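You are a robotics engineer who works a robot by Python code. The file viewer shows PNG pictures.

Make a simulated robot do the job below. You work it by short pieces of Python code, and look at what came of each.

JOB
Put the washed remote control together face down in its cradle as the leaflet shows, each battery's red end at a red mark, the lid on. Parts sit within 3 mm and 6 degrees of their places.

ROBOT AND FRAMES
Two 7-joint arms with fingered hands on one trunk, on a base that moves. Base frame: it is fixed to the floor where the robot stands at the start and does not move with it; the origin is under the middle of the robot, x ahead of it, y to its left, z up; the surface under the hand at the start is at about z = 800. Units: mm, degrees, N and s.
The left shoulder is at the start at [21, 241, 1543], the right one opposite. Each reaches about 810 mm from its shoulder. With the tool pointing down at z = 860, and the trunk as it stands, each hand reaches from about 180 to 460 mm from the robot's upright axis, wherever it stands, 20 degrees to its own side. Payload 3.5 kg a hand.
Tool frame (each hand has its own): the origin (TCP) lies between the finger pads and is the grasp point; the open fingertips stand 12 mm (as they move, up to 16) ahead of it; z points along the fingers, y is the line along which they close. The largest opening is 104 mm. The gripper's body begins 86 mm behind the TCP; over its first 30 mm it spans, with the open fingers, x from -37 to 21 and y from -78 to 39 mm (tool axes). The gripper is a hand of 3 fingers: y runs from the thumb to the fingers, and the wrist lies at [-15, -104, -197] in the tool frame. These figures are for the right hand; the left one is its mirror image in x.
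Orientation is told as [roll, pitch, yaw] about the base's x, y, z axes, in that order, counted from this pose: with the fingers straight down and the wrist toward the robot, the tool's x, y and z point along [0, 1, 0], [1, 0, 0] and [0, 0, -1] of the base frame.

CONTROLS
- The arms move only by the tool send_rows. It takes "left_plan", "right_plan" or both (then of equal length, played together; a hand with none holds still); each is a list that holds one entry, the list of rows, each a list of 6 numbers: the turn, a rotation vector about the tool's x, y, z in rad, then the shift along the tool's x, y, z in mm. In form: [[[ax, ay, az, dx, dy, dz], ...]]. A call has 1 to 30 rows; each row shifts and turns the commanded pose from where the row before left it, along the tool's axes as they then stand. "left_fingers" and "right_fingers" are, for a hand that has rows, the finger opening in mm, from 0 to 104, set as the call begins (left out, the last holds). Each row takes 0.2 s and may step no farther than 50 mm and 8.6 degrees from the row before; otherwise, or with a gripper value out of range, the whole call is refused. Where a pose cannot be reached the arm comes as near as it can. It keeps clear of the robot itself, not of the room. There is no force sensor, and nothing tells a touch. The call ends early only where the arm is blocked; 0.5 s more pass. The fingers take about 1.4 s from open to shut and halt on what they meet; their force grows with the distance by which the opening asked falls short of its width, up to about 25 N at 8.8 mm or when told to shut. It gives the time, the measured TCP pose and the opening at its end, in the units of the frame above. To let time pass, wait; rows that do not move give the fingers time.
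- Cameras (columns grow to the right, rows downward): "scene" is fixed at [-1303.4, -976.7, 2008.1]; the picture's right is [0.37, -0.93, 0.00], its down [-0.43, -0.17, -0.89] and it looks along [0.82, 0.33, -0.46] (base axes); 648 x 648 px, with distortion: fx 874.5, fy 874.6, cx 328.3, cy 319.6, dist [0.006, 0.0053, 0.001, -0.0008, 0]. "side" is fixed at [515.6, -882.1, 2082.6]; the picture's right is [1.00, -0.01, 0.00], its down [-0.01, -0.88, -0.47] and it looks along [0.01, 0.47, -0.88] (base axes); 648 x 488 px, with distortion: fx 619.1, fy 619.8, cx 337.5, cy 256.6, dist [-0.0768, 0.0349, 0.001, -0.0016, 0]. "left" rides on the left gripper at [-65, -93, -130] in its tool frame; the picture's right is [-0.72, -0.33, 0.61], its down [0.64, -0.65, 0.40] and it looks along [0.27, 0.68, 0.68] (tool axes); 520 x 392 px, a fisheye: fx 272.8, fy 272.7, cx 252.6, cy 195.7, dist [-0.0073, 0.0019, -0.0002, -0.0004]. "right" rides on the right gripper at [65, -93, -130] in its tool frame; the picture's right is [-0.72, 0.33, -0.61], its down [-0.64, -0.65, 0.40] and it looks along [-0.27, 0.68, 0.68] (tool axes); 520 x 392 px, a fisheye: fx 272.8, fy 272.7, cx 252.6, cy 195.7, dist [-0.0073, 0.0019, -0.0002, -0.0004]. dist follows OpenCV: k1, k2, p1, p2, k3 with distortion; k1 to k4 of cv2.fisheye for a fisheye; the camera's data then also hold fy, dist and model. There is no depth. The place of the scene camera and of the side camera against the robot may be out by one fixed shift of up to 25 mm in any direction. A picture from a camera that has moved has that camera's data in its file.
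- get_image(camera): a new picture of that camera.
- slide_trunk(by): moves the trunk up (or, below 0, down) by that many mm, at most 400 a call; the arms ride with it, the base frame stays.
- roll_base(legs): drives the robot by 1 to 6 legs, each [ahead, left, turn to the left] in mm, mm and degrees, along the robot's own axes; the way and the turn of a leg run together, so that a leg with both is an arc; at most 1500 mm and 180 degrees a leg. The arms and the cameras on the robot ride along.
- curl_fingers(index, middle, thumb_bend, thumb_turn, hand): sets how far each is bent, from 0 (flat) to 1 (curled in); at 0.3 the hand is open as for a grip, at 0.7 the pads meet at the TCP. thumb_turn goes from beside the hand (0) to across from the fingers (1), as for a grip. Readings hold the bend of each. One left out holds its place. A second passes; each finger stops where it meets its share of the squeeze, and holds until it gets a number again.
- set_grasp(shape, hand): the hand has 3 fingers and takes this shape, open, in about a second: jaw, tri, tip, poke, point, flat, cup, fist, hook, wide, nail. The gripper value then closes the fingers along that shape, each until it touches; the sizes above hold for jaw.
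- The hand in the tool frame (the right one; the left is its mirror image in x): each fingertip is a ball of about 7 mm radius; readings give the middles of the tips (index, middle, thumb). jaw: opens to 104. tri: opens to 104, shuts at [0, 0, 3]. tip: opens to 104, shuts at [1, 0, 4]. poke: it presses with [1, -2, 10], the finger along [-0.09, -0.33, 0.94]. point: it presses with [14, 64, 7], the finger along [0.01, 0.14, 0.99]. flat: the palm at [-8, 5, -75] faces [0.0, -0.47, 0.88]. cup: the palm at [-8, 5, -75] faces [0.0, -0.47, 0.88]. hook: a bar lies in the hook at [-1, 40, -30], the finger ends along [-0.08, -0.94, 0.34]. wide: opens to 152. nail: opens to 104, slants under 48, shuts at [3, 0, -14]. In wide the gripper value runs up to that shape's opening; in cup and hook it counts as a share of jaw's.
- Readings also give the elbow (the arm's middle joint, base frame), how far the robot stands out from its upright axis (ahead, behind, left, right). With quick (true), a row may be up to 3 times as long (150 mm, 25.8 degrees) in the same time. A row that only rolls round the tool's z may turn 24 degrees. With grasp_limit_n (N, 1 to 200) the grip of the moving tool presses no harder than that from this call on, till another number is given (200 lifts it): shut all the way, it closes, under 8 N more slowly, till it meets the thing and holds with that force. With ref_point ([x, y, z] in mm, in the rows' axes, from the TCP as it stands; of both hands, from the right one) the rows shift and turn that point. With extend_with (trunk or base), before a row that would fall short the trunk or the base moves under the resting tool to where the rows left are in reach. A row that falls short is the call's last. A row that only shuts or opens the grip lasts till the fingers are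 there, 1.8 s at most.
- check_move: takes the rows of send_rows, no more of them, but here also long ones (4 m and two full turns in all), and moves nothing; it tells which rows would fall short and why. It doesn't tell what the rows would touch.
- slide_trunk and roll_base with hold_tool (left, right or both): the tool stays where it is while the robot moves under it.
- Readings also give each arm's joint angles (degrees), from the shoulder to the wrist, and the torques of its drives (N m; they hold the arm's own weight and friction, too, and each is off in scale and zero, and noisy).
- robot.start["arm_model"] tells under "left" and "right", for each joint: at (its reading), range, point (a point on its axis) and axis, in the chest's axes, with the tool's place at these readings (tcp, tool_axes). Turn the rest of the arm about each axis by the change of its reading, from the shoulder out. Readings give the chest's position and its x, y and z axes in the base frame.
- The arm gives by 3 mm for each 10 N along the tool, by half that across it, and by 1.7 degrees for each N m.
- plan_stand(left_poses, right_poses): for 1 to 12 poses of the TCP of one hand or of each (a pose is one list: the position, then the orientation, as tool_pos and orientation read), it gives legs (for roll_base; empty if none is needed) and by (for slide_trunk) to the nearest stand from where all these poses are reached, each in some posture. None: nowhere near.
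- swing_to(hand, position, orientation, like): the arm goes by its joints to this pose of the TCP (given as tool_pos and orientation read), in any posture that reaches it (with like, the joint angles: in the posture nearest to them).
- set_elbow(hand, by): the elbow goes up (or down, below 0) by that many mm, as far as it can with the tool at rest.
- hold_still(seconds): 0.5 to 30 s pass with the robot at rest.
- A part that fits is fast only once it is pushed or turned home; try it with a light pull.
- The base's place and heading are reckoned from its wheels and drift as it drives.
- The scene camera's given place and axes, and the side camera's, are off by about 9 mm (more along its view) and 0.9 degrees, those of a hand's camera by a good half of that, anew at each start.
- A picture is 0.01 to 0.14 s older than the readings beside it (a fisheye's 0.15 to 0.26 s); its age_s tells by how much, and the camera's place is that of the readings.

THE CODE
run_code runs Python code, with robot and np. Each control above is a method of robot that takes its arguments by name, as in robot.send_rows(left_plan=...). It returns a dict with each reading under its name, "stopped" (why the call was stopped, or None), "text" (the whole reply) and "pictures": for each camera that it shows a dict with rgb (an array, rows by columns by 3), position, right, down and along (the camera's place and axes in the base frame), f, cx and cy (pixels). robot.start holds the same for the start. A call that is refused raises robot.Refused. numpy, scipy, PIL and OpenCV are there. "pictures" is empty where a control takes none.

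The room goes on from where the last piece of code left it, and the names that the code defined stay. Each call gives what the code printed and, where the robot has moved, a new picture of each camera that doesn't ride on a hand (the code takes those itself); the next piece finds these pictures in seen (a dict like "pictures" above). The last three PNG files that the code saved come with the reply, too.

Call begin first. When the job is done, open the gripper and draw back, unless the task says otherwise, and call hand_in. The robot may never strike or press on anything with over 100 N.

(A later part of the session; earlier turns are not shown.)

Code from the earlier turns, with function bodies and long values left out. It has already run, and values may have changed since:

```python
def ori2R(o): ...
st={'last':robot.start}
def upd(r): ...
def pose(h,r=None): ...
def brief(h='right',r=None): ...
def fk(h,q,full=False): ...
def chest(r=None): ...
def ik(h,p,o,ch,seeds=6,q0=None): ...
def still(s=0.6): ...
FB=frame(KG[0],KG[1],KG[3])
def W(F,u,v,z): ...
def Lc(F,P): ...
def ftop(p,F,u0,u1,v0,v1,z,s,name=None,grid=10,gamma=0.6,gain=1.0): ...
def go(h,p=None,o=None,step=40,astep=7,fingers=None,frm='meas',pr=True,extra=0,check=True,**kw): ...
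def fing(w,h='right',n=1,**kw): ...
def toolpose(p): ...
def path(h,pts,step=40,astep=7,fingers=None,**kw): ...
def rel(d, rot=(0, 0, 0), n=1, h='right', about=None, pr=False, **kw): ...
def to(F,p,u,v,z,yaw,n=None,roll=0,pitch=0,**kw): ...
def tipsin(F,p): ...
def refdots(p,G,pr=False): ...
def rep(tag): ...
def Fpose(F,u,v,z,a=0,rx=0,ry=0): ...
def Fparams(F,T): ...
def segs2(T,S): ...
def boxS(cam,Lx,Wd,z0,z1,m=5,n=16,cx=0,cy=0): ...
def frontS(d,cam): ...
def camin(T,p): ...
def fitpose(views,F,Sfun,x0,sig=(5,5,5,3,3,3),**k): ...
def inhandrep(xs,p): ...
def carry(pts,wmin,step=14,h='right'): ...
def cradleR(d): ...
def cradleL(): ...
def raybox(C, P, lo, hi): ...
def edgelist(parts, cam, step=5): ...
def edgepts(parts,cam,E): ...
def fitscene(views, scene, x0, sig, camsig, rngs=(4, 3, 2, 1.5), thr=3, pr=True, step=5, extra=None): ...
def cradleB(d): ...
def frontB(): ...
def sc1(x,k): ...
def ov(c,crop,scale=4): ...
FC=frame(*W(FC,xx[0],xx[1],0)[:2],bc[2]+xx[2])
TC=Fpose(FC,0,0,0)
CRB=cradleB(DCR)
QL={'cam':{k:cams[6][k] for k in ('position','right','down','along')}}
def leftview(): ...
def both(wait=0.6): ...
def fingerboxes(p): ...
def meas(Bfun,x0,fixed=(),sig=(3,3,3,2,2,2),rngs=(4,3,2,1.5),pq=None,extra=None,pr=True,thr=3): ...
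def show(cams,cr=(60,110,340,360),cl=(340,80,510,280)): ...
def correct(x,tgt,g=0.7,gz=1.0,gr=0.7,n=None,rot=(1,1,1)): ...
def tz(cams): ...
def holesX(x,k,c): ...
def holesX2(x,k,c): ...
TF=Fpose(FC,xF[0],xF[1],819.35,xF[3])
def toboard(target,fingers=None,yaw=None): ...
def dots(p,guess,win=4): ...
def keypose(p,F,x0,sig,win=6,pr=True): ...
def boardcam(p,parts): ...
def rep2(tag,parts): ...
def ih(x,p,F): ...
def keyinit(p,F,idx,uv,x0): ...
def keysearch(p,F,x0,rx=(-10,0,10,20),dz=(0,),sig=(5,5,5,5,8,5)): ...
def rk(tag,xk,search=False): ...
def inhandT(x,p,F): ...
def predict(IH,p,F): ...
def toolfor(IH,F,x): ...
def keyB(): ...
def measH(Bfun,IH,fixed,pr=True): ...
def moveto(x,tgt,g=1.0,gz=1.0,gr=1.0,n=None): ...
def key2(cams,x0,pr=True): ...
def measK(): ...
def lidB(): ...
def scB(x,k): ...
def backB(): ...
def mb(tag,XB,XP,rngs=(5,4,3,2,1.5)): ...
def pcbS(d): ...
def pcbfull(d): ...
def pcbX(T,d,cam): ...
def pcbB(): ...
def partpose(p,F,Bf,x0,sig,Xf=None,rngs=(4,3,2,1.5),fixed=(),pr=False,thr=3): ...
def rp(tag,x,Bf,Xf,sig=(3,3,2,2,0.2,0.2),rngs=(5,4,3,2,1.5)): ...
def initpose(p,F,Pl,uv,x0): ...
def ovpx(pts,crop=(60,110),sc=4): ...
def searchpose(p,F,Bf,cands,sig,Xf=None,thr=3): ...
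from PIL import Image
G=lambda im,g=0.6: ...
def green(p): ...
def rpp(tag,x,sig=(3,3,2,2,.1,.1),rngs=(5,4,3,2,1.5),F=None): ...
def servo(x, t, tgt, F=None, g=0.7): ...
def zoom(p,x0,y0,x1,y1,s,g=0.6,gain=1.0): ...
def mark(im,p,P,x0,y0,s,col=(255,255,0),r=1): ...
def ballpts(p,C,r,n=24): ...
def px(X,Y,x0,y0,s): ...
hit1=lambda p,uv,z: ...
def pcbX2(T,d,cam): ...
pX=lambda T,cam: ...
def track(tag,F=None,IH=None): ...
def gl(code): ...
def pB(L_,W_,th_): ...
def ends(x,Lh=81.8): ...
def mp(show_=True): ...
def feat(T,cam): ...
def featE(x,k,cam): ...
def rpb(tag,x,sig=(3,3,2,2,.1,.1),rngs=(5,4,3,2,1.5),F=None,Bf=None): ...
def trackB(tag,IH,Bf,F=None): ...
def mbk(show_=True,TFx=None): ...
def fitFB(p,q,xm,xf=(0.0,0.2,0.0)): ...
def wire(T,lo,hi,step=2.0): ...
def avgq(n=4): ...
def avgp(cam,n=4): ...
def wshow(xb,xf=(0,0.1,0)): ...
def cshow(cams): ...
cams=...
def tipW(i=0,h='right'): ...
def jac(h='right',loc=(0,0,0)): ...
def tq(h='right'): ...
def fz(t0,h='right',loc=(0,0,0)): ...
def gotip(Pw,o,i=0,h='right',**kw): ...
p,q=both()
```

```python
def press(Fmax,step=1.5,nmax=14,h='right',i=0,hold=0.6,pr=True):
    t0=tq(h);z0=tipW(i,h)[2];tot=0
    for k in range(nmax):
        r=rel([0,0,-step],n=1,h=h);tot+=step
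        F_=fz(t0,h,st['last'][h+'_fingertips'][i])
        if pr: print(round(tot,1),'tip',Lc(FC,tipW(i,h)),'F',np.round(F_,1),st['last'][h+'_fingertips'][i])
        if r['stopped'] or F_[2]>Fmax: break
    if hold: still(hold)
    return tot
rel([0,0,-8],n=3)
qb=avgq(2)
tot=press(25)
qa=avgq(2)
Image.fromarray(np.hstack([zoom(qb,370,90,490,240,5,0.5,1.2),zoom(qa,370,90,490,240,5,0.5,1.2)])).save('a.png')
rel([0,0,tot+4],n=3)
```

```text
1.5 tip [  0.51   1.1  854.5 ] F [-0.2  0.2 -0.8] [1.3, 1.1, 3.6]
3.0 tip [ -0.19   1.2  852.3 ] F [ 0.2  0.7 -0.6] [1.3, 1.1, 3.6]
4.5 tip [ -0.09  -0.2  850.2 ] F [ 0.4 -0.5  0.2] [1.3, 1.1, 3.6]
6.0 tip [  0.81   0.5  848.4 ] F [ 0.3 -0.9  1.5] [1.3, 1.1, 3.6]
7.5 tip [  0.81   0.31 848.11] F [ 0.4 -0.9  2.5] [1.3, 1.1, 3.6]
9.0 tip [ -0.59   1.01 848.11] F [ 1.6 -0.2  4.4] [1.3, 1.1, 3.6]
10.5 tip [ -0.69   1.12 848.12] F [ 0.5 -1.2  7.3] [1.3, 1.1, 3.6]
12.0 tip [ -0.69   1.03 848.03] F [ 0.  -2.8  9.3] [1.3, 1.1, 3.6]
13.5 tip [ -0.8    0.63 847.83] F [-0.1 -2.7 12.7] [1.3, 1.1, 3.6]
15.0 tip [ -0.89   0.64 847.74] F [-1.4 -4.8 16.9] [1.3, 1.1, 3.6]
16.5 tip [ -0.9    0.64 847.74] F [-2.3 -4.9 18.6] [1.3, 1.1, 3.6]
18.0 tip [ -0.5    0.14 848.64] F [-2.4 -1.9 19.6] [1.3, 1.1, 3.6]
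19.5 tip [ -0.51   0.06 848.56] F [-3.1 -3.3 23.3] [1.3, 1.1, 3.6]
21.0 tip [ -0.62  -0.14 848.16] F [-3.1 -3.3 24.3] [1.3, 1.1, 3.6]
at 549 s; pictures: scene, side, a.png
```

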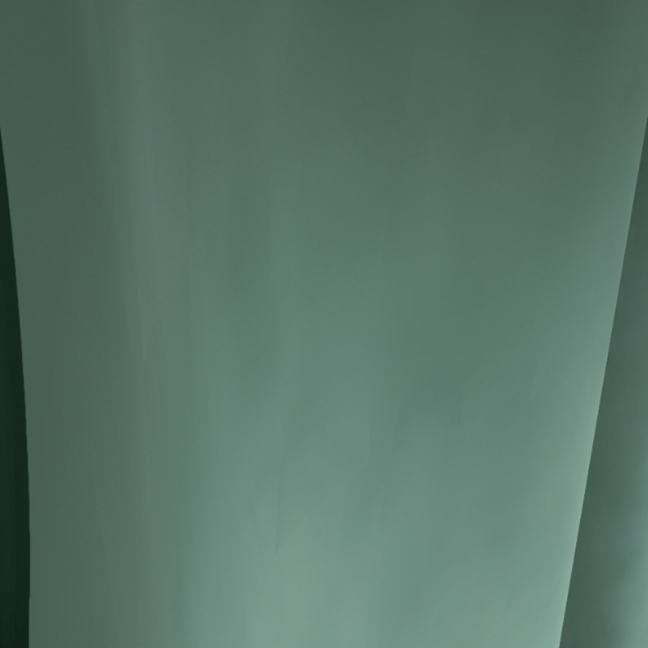

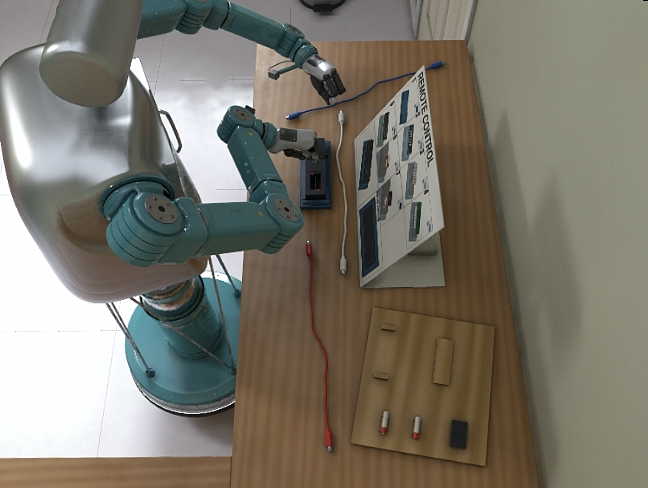

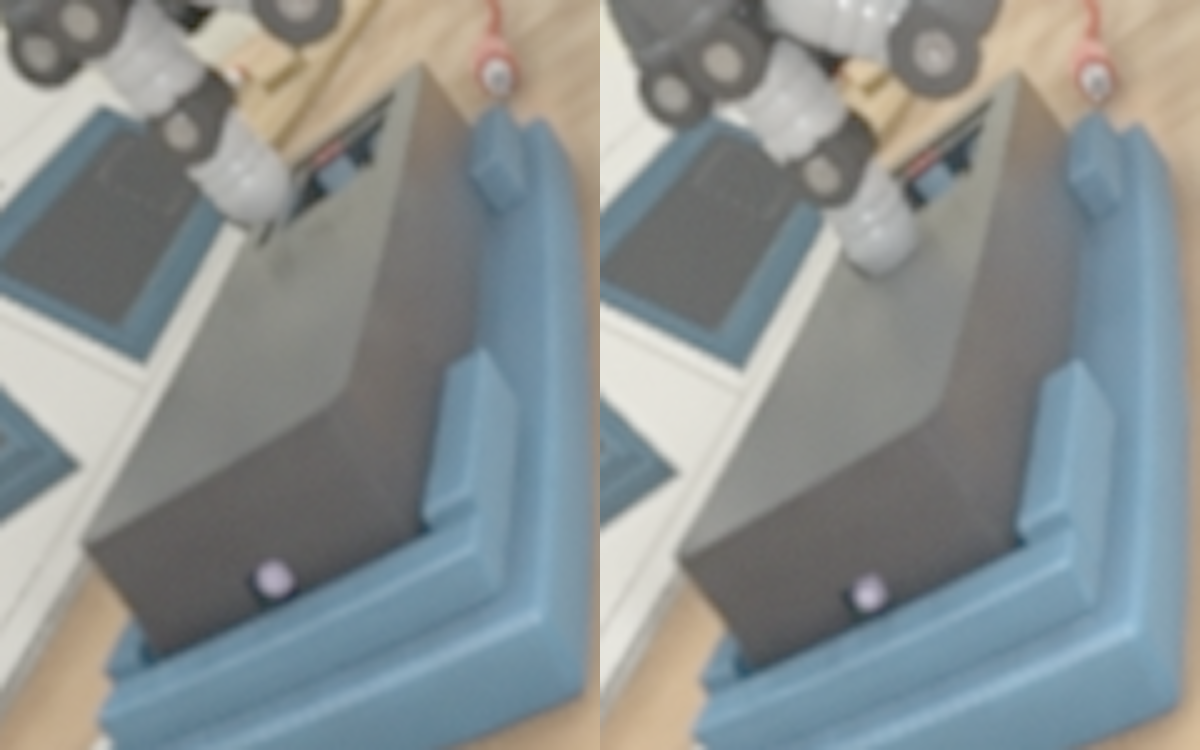

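```python
go('right',W(FC,4,0,885),[0,0,0.3],step=12,astep=5)
upd(robot.set_grasp(shape='tri',hand='right'))
upd(robot.curl_fingers(index=0.46,middle=0.463,thumb_bend=0.495,thumb_turn=1.0,hand='right'))
go('right',W(FC,4,0,858),[0,0,0.3],step=10)
XBc=np.array([0.15,0,828.1,0,0,0])
def mcr(tag=''):
    p,q=both();fb=fingerboxes(p)
    _,cams=fitscene([p,q],lambda x,k:[(TC,CRB),(Fpose(FC,*XBc),[(backB()[0][0],backB()[0][1],0.78,0)]),(TF,[(frontB()[0][0],frontB()[0][1],0.3,0)]),fb],np.zeros(0),np.zeros(0),[(0.08,0.9),(0.3,1.0)],rngs=(4,3,2,1.5),pr=False)
    QL['cam']={k:cams[1][k] for k in ('position','right','down','along')}
    t=tipsin(FC,cams[0]);print(tag,'tips',t.ravel(),'w',st['last']['right_width'],'dx',cams[0]['dx'],cams[1]['dx']);return cams,t
cams,t=mcr('above')
e=np.array([4-t[2,0],-0.3-((t[0,1]+t[1,1])/2+t[2,1])/2,839-t[:,2].mean()])
rel(FC[1]*e[0]*.6+FC[2]*e[1]*.6+[0,0,e[2]*.95],n=4)
cams,t=mcr('down')
show(cams,(60,110,340,360),(340,60,510,280))
```

```text
right t 550.8 pos [462.8, 43.8, 885.5] ori [0.0, -0.2, 0.2] w 0.2 stopped None
right t 554.0 pos [461.8, 43.0, 855.8] ori [-0.2, 0.2, 0.2] w 76.3 stopped None
above tips [ -2.31  54.78 852.8   16.35  36.14 852.82   4.96 -37.29 853.48] w 76.3 dx [ 0.02 -0.02 -0.01  0.35  0.64  0.39] [-0.04 -0.02  0.06  0.   -0.17 -0.01]
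down tips [ -3.9   52.31 839.79  14.75  33.65 839.81   3.33 -39.78 840.41] w 76.3 dx [ 0.03 -0.02 -0.03  1.03  0.86  0.52] [-0.03  0.07  0.12 -0.07 -0.31  0.25]
at 556 s; pictures: scene, side, a.png, b.png
```

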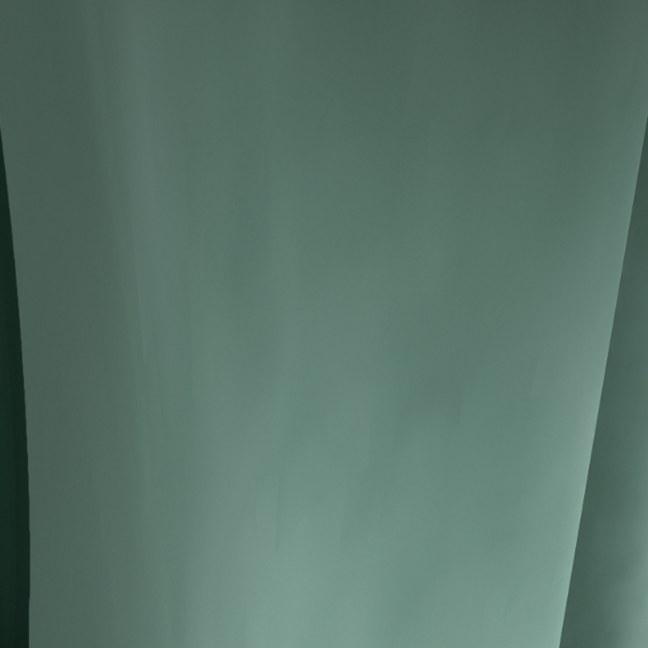

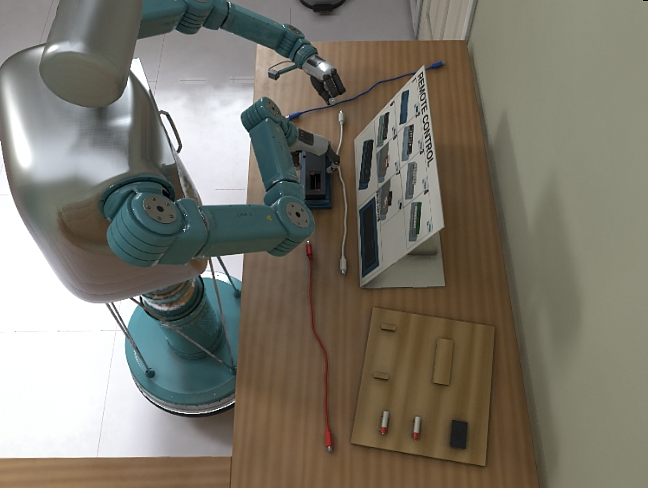

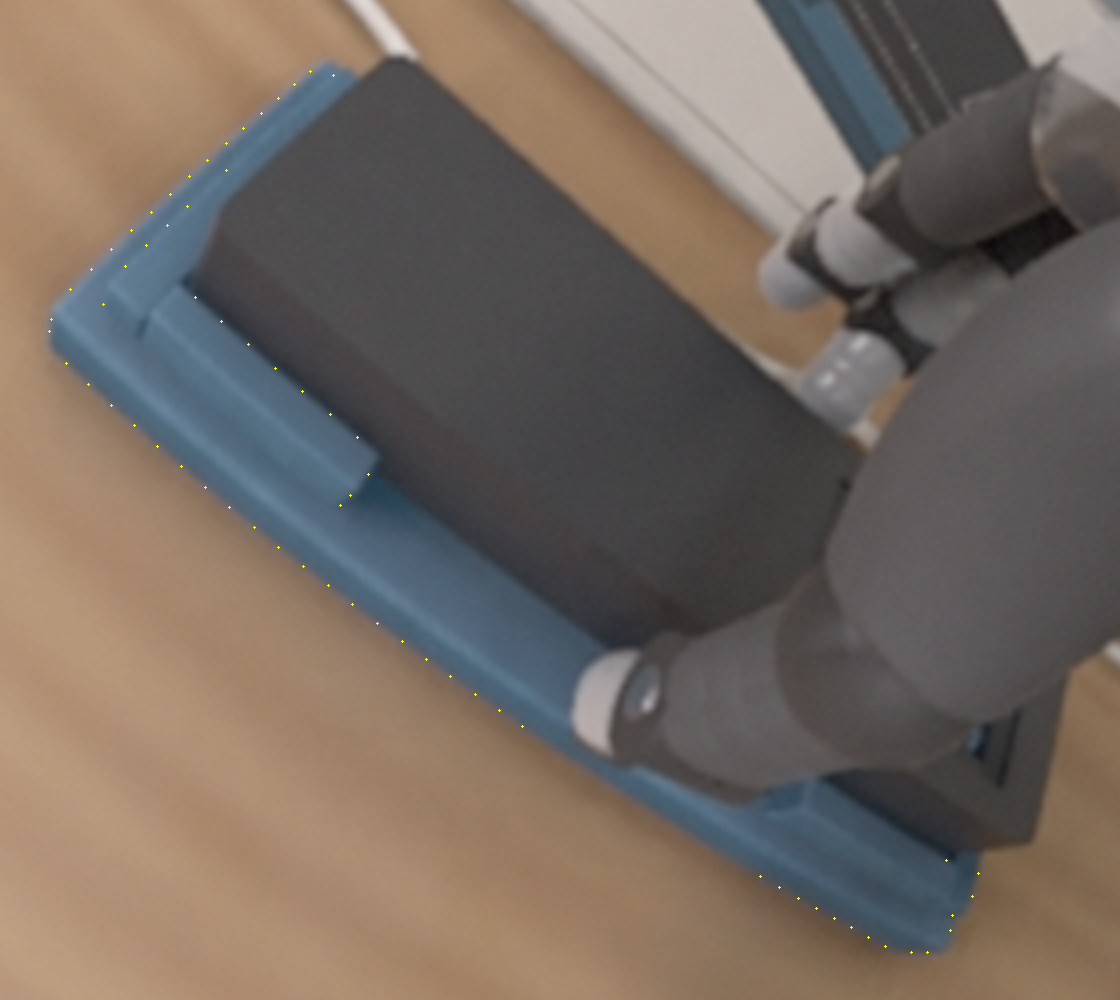

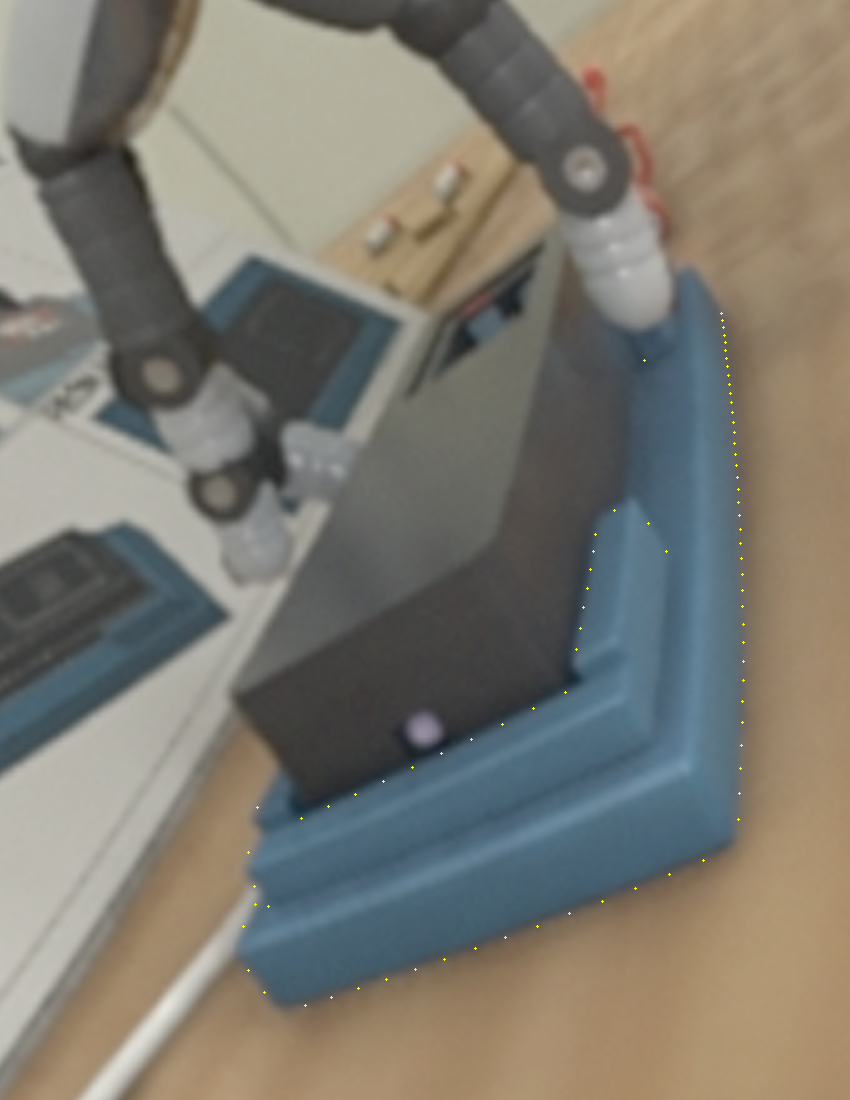

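```python
print(st['last']['right_bend'],st['last']['right_fingertips'])
rel([0,0,25],n=3)
upd(robot.set_grasp(shape='tri',hand='right'));still(1.0)
print(st['last']['right_bend'],st['last']['right_fingertips'])
fing(62,n=3);still(0.8)
print(st['last']['right_bend'],st['last']['right_fingertips'])
upd(robot.curl_fingers(index=0.46,middle=0.463,thumb_bend=0.495,hand='right'));still(0.6)
print(st['last']['right_bend'],st['last']['right_fingertips'])
```

```text
[0.32, 0.46, 0.45, 0.99] [[7.2, 56.2, 3.9], [-11.4, 37.5, 4.0], [0.2, -35.9, 3.5]]
[0.31, 0.3, 0.34, 0.97] [[8.8, 57.6, 2.4], [-8.7, 59.5, 4.4], [-0.7, -59.1, 2.0]]
[0.46, 0.46, 0.47, 0.99] [[9.1, 37.9, 5.0], [-8.6, 38.0, 3.5], [0.5, -38.8, 2.9]]
[0.46, 0.46, 0.49, 1.0] [[5.8, 37.9, 3.8], [-11.0, 38.0, 3.7], [0.2, -34.5, 3.3]]
at 564 s; pictures: scene, side
```

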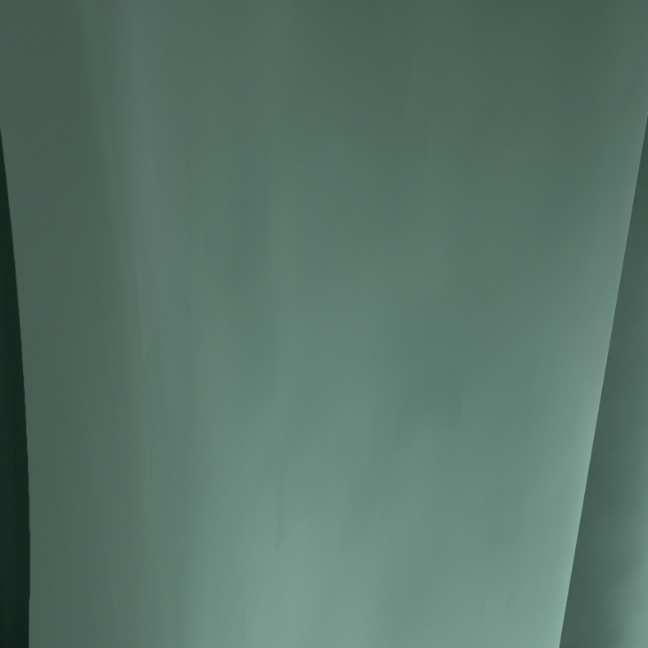

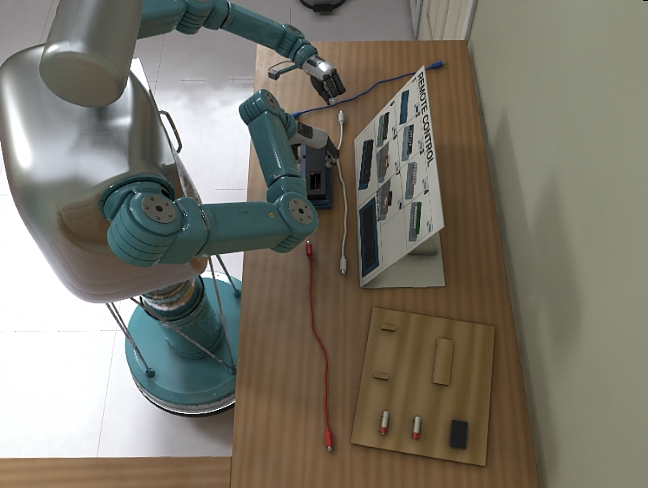

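```python
cams,t=mcr('above')
for zt,g_ in ((846,0.8),(839,0.5)):
    e=np.array([4-t[2,0],-0.3-((t[0,1]+t[1,1])/2+t[2,1])/2,zt-t[:,2].mean()])
    rel(FC[1]*e[0]*g_+FC[2]*e[1]*g_+[0,0,e[2]*.95],n=3)
    cams,t=mcr('down')
assert abs(((t[0,1]+t[1,1])/2+t[2,1])/2+0.3)<1.2
upd(robot.curl_fingers(index=0.503,middle=0.503,thumb_bend=0.538,hand='right'))
upd(robot.curl_fingers(index=0.53,middle=0.53,thumb_bend=0.563,hand='right'));still(1.0)
cams,t=mcr('grip');qb=avgq(3)
rel([0,0,3.5],n=4)
cams,t=mcr('pull');qa=avgq(3)
Image.fromarray(np.hstack([zoom(qb,375,90,485,235,6,0.5,1.2),zoom(qa,375,90,485,235,6,0.5,1.2)])).save('a.png')
```

```text
above tips [ -2.34  33.13 863.87  14.46  33.28 864.04   3.48 -39.25 864.63] w 58.4 dx [ 0.06 -0.02 -0.05  0.77  0.07  0.4 ] [ 0.   -0.07 -0.14  0.16  0.23 -0.19]
down tips [ -1.35  35.96 847.09  15.45  36.11 847.25   4.47 -36.42 847.9 ] w 58.3 dx [ 0.02 -0.05 -0.   -0.06  0.12 -1.17] [ 0.    0.06  0.14 -0.05 -0.2   0.22]
down tips [ -2.34  35.83 837.93  14.46  35.98 838.11   3.5  -36.55 838.75] w 58.3 dx [-0.02 -0.04  0.07  0.03  1.04 -0.27] [-0.04  0.01  0.03 -0.08 -0.18 -0.04]
grip tips [ -2.18  27.9  838.91  14.22  28.29 839.45   3.05 -28.78 838.6 ] w 42.9 dx [-0.02 -0.01  0.04  0.49  0.15  0.29] [-0.02  0.03  0.04  0.03  0.06  0.41]
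pull tips [ -1.55  27.86 841.25  14.85  28.25 841.8    3.66 -28.81 841.07] w 42.9 dx [ 0.    0.02 -0.01  1.86  0.37 -0.  ] [-0.02  0.   -0.04 -0.06  0.08 -0.04]
at 573 s; pictures: scene, side, a.png
```

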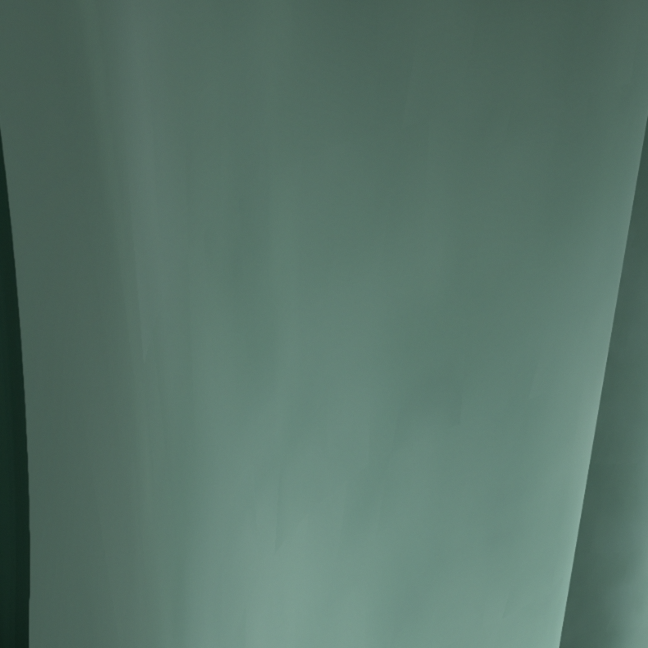

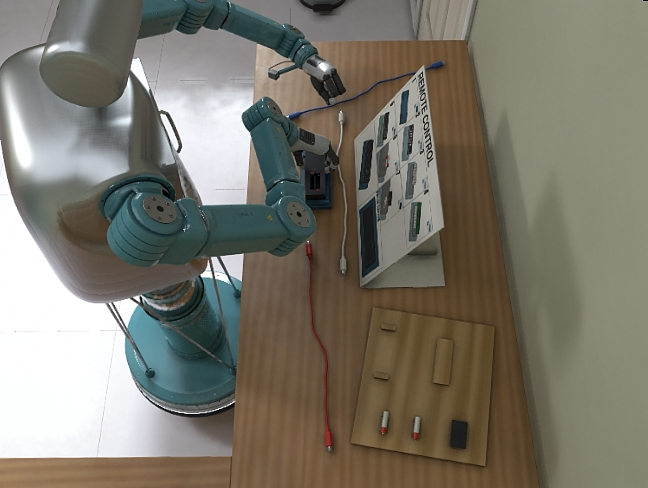

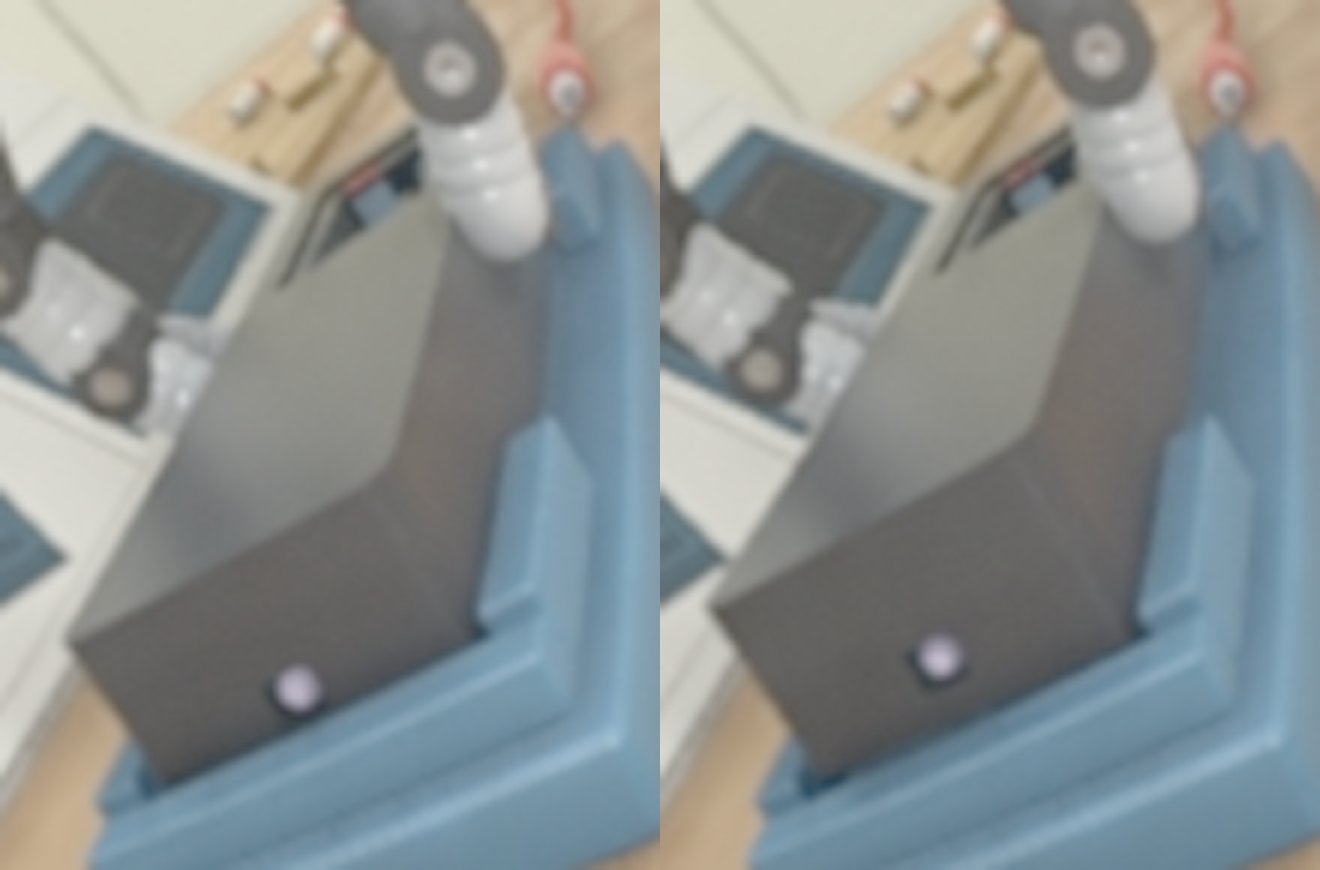

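```python
rel([0,0,-4.2],n=4)
cams,t=mcr('set');qa=avgq(2)
upd(robot.curl_fingers(index=0.46,middle=0.463,thumb_bend=0.495,hand='right'))
rel([0,0,25],n=3)
qa2=avgq(2)
Image.fromarray(np.hstack([zoom(qb,375,90,485,235,6,0.5,1.2),zoom(qa2,375,90,485,235,6,0.5,1.2)])).save('a.png')
go('right',W(FC,115,12,862),[0,0,0],step=15)
p,q=both()
def camfit(p,q=None,extraparts=()):
    parts=lambda x,k:[(TC,CRB),(Fpose(FC,*XBc),[(backB()[0][0],backB()[0][1],0.78,0)]),(TF,[(frontB()[0][0],frontB()[0][1],0.3,0)]),fingerboxes(p),*extraparts]
    vs_=[p] if q is None else [p,q]
    _,cams=fitscene(vs_,parts,np.zeros(0),np.zeros(0),[(0.08,0.9),(0.3,1.0)][:len(vs_)],rngs=(4,3,2,1.5),pr=False)
    if q is not None: QL['cam']={k:cams[1][k] for k in ('position','right','down','along')}
    return cams
cams=camfit(p,q);print(cams[0]['dx'])
pa=avgp(cams[0],6);BAY=[pa]
Image.fromarray(ov(cams[0],(0,40,330,330),3)).save('b.png')
ftop(pa,FC,5,90,-28,28,843.9,13,'c.png',gamma=0.5,gain=2.0,grid=5)
```

```text
set tips [ -2.44  28.1  838.62  13.96  28.49 839.17   2.74 -28.57 838.47] w 42.9 dx [-0.02 -0.02  0.04  0.75  1.04 -0.1 ] [-0.   -0.02  0.02  0.22 -0.18  0.01]
right t 578.7 pos [473.3, -65.1, 863.2] ori [0.1, 0.0, -0.1] w 58.5 stopped None
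[ 0.02 -0.05 -0.02 -0.71 -0.5  -0.38]
at 579 s; pictures: scene, side, a.png, b.png, c.png
```

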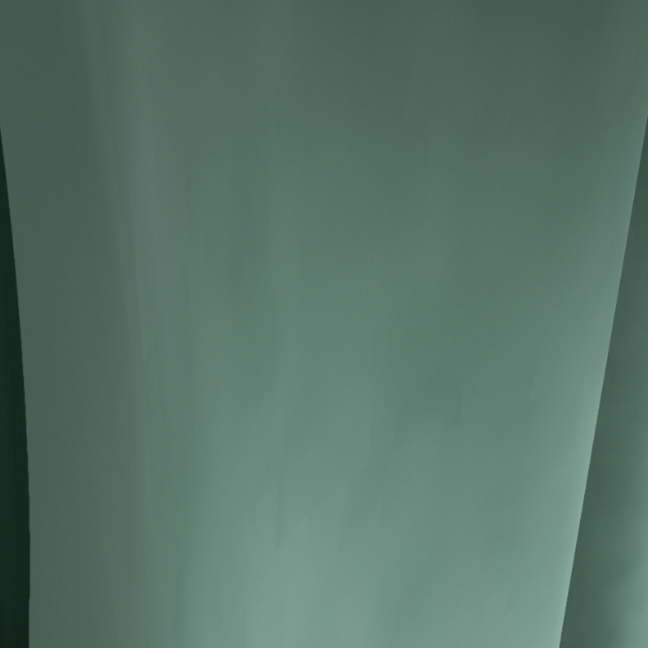

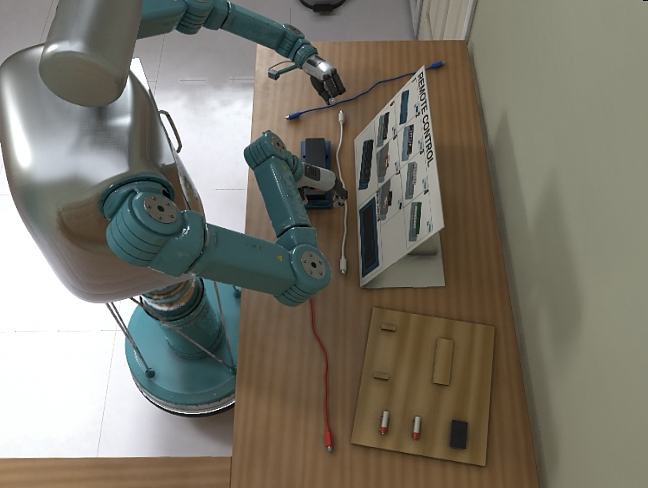

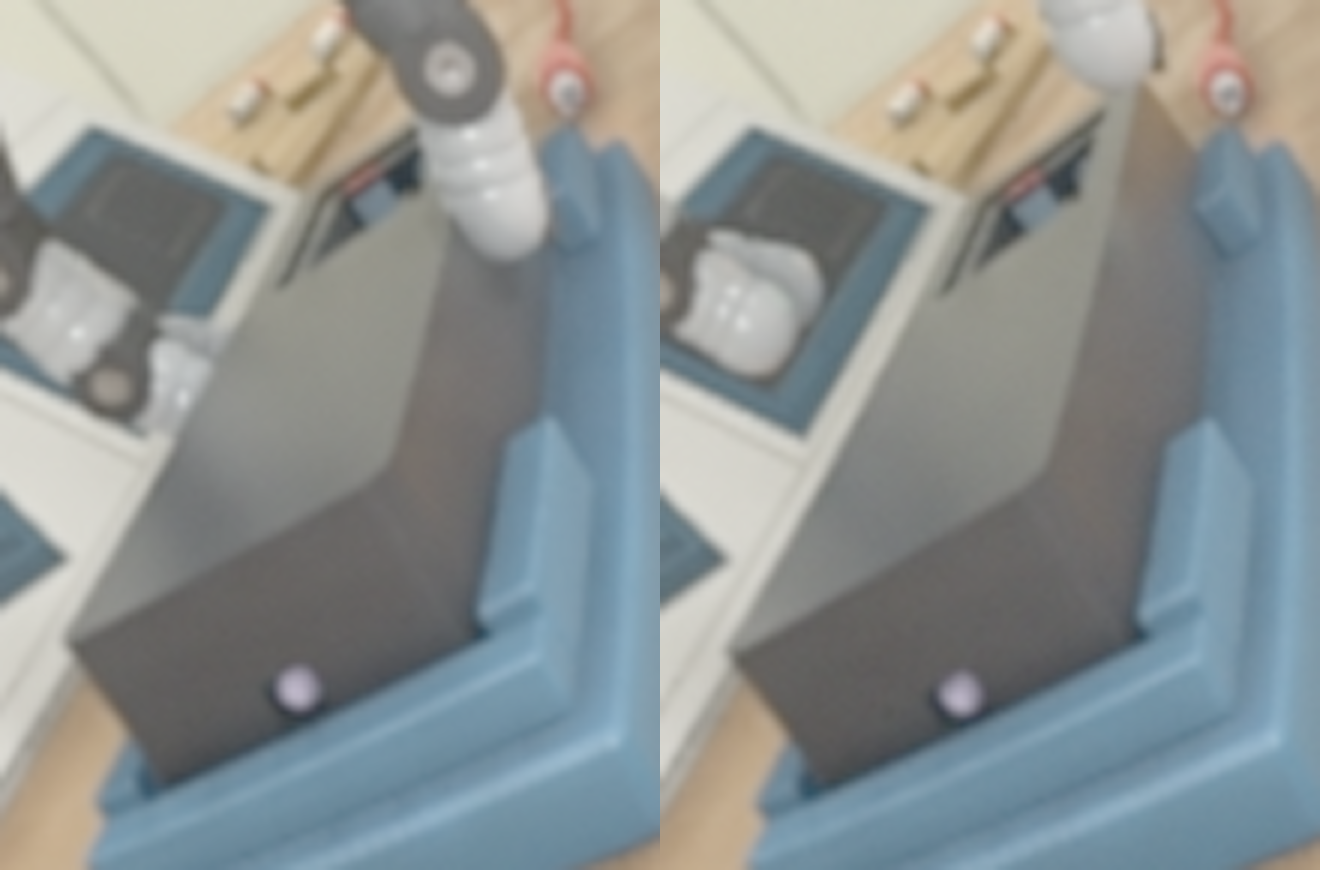

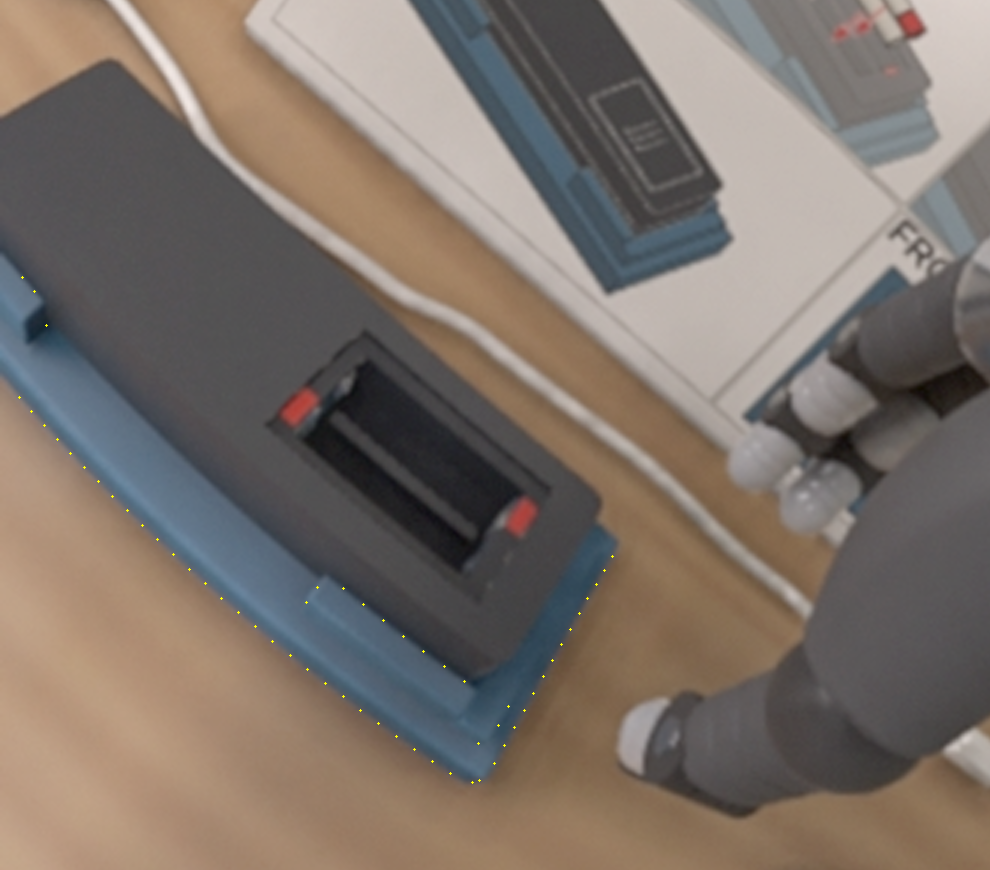

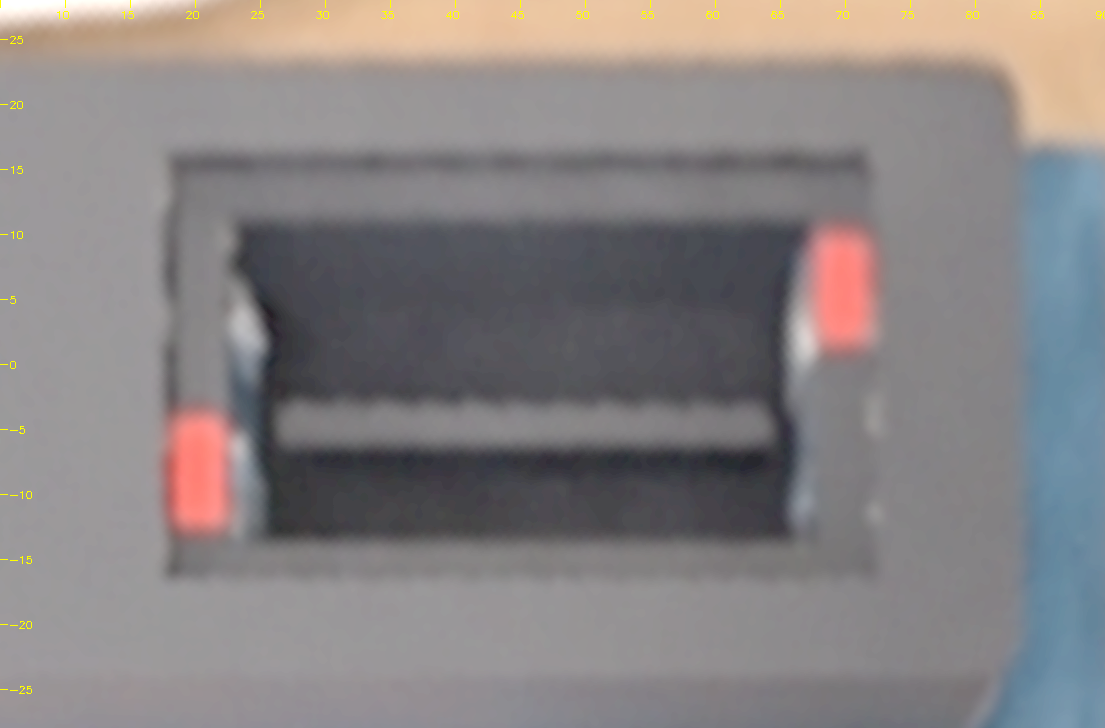

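```python
go('right',W(FC,112,20,862),[0,28,0],step=15,astep=5)
p,q=both();cams=camfit(p,q);print(cams[0]['dx'],Lc(FC,cams[0]['position']))
pa=avgp(cams[0],8);BAY.append(pa)
ftop(pa,FC,5,90,-28,28,843.9,13,'a.png',gamma=0.5,gain=2.5,grid=5)
go('right',W(FC,70,15,872),[0,22,0],step=15,astep=5)
p,q=both();cams=camfit(p,q);print(cams[0]['dx'],Lc(FC,cams[0]['position']))
pa=avgp(cams[0],8);BAY.append(pa)
ftop(pa,FC,5,90,-28,28,843.9,13,'b.png',gamma=0.5,gain=2.5,grid=5)
go('right',W(FC,160,15,855),[0,22,0],step=15,astep=5)
p,q=both();cams=camfit(p,q);print(cams[0]['dx'],Lc(FC,cams[0]['position']))
pa=avgp(cams[0],8);BAY.append(pa)
ftop(pa,FC,5,90,-28,28,843.9,13,'c.png',gamma=0.5,gain=2.5,grid=5)
```

```text
right t 580.9 pos [480.5, -66.2, 860.8] ori [0.0, 28.0, -0.1] w 58.5 stopped None
[-0.04 -0.04  0.05 -1.4   0.6  -0.23] [  53.18   -6.98 1017.08]
right t 582.6 pos [477.5, -21.3, 872.0] ori [-0.1, 22.3, -0.1] w 58.5 stopped None
[-0.02 -0.02  0.01 -1.21  0.75  1.62] [   8.91  -24.78 1024.53]
right t 585.1 pos [479.0, -112.7, 855.6] ori [-0.4, 21.9, -0.3] w 58.5 stopped None
[-0.02 -0.05  0.01 -1.37  0.81  0.81] [  99.43  -25.52 1007.77]
at 586 s; pictures: scene, side, a.png, b.png, c.png
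```

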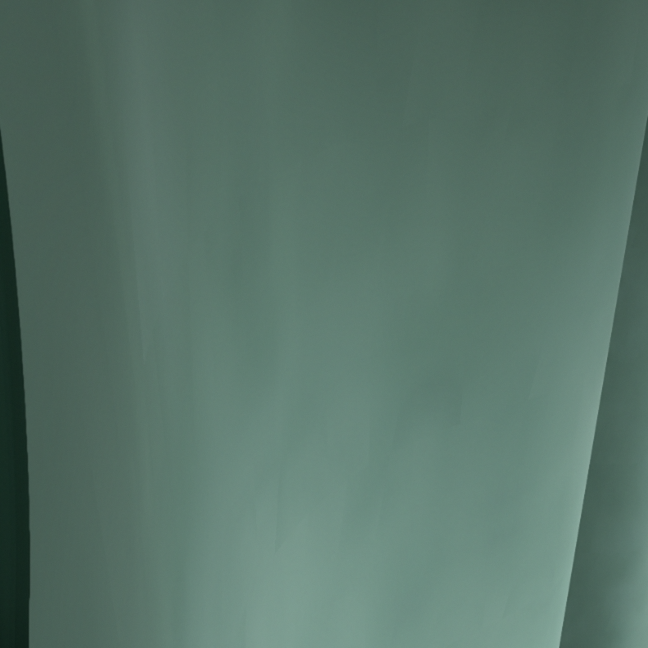

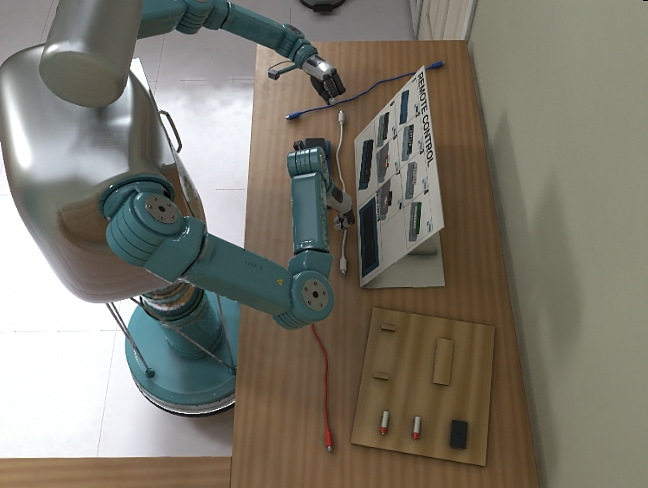

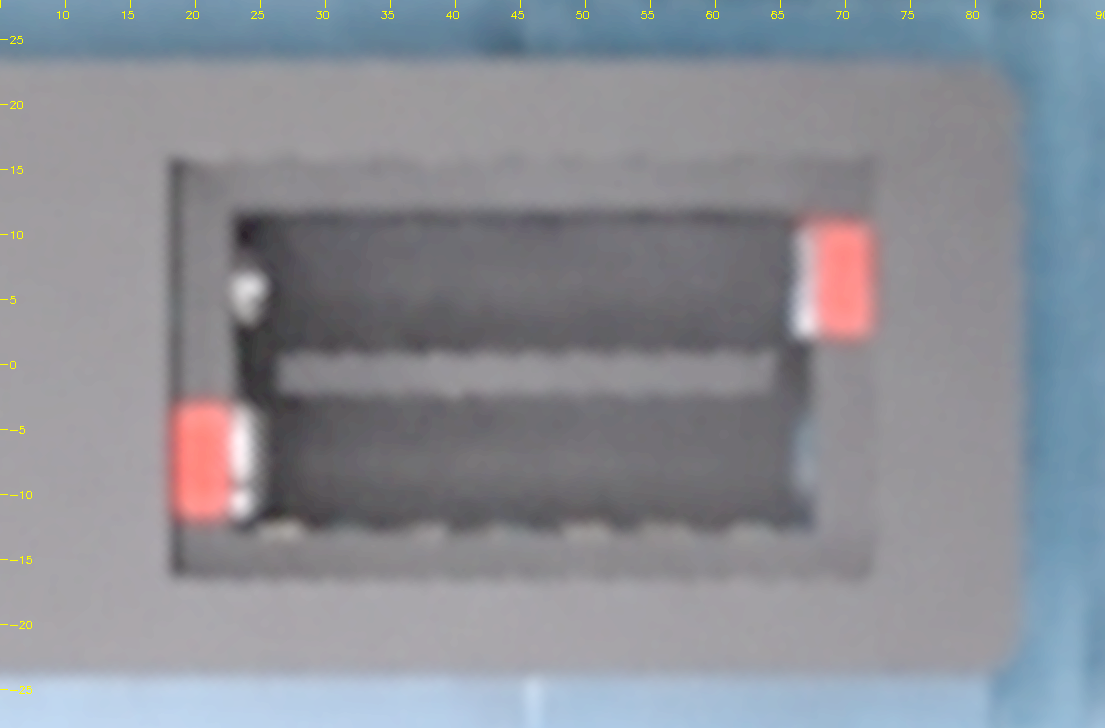

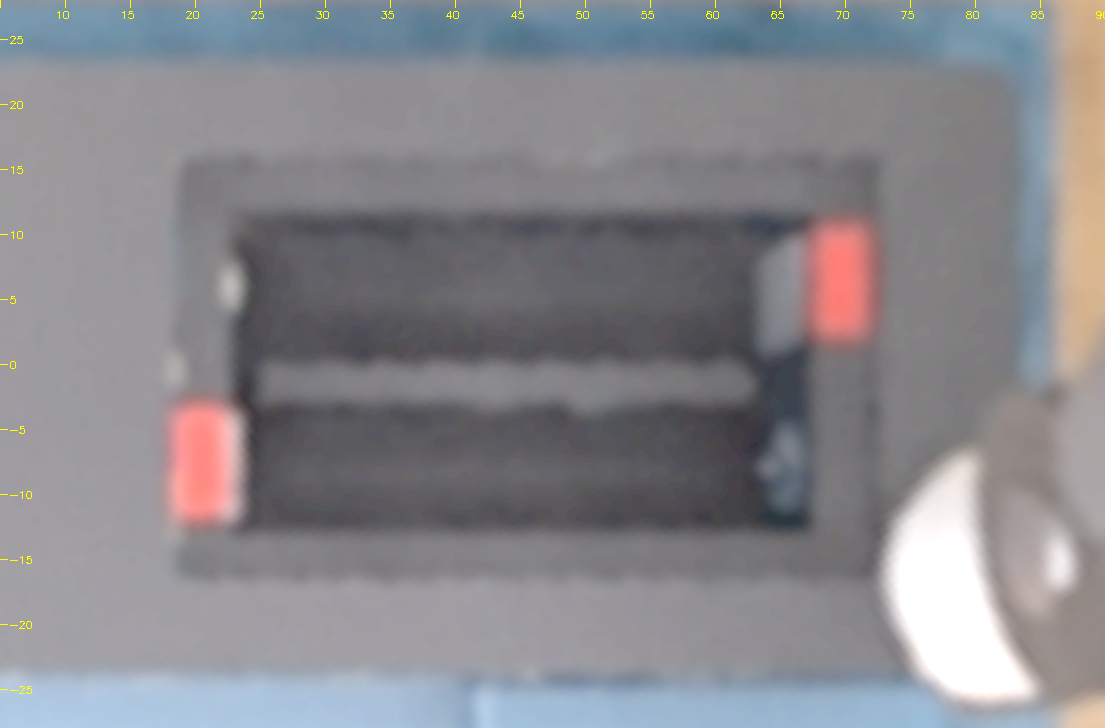

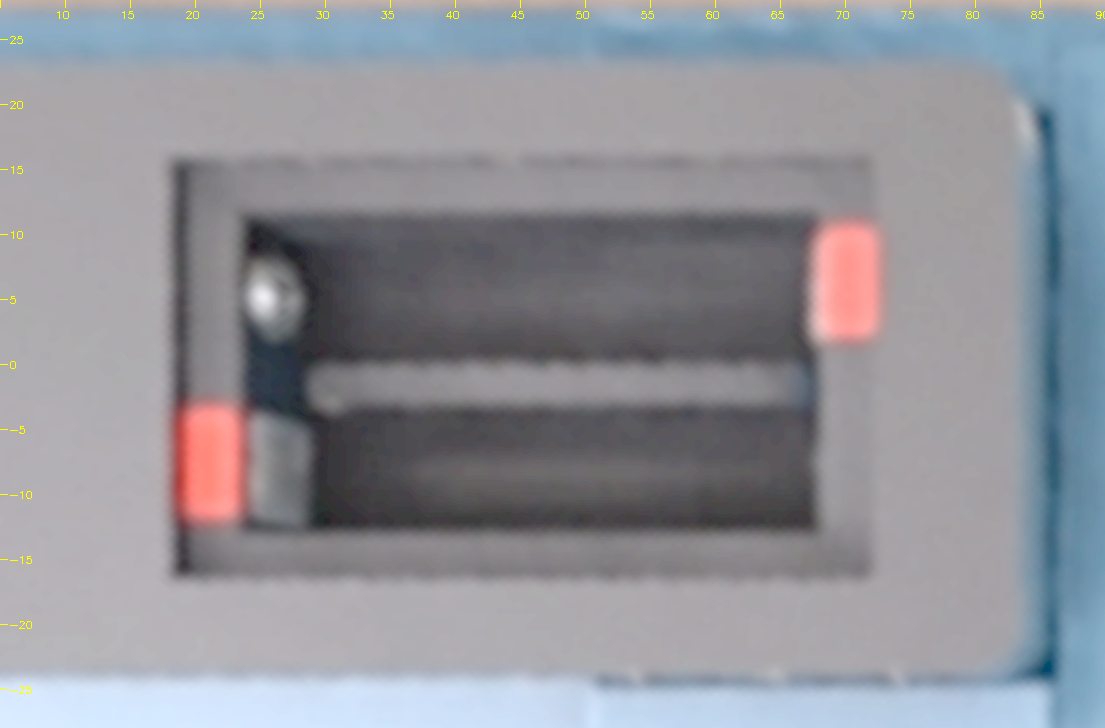

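```python
go('right',W(FC,160,10,875),[0,0,0],step=15,astep=6)
cp,cR=chest()
PB1=W(FB,149,-99,822);PB2=W(FB,149,-34,822);PC=W(FC,45,-7,855)
print(PB1,PB2,PC)
for dz in (0,150,300):
    ch=(cp+[0,0,dz],cR)
    for nm,h,P_,o in (('pick1','right',PB1,[0,0,170]),('pick2','right',PB2,[0,0,170]),('place','right',PC,[0,0,180]),('placeL','left',PC,[0,0,180])):
        print(dz,nm,ik(h,P_,o,ch,seeds=8))
```

```text
right t 586.8 pos [472.1, -114.2, 874.4] ori [0.3, -0.2, 0.5] w 58.5 stopped None
[ 602.66 -571.65  822.  ] [ 666.58 -583.48  822.  ] [455.04   2.59 855.  ]
0 pick1 (array([ 67.,  50., -94.,  20., -72., 101.,  -3.]), np.float64(0.0), array([ 466., -492., 1133.]))
0 pick2 (array([ 71.,  35., 104.,  11.,  84., 101., -18.]), np.float64(46.4), array([ 478., -468., 1136.]))
0 place (array([ 77.,   0., -96.,  52., -66.,  85.,  69.]), np.float64(0.0), array([ 468., -233., 1137.]))
0 placeL (array([ 73., -23.,  15.,   2., 164., 110.,   4.]), np.float64(60.8), array([ 327.,   81., 1154.]))
150 pick1 (array([ 54.,  30., 113.,  11.,  88.,  85., -17.]), np.float64(56.6), array([ 442., -461., 1215.]))
150 pick2 (array([ 56.,  30.,  99.,  11., 100.,  84., -16.]), np.float64(99.6), array([ 451., -458., 1227.]))
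150 place (array([ 58., -16., -77.,  11., -93.,  82.,  44.]), np.float64(25.4), array([ 384., -175., 1222.]))
150 placeL (array([ 58., -23.,   7.,   2., 164.,  90.,   4.]), np.float64(50.8), array([ 300.,   66., 1241.]))
300 pick1 (array([ 43.,  25., 121.,  11.,  87.,  66., -17.]), np.float64(137.1), array([ 407., -447., 1322.]))
300 pick2 (array([ 45.,  25., 101.,  11., 106.,  67., -16.]), np.float64(175.7), array([ 419., -447., 1333.]))
300 place (array([ 44., -23.,  51.,  11., 138.,  68.,  27.]), np.float64(103.7), array([ 356., -202., 1325.]))
300 placeL (array([  47.,  -17.,  -87.,   11., -111.,   73.,   12.]), np.float64(113.4), array([ 251.,   45., 1329.]))
at 587 s; pictures: scene, side
```

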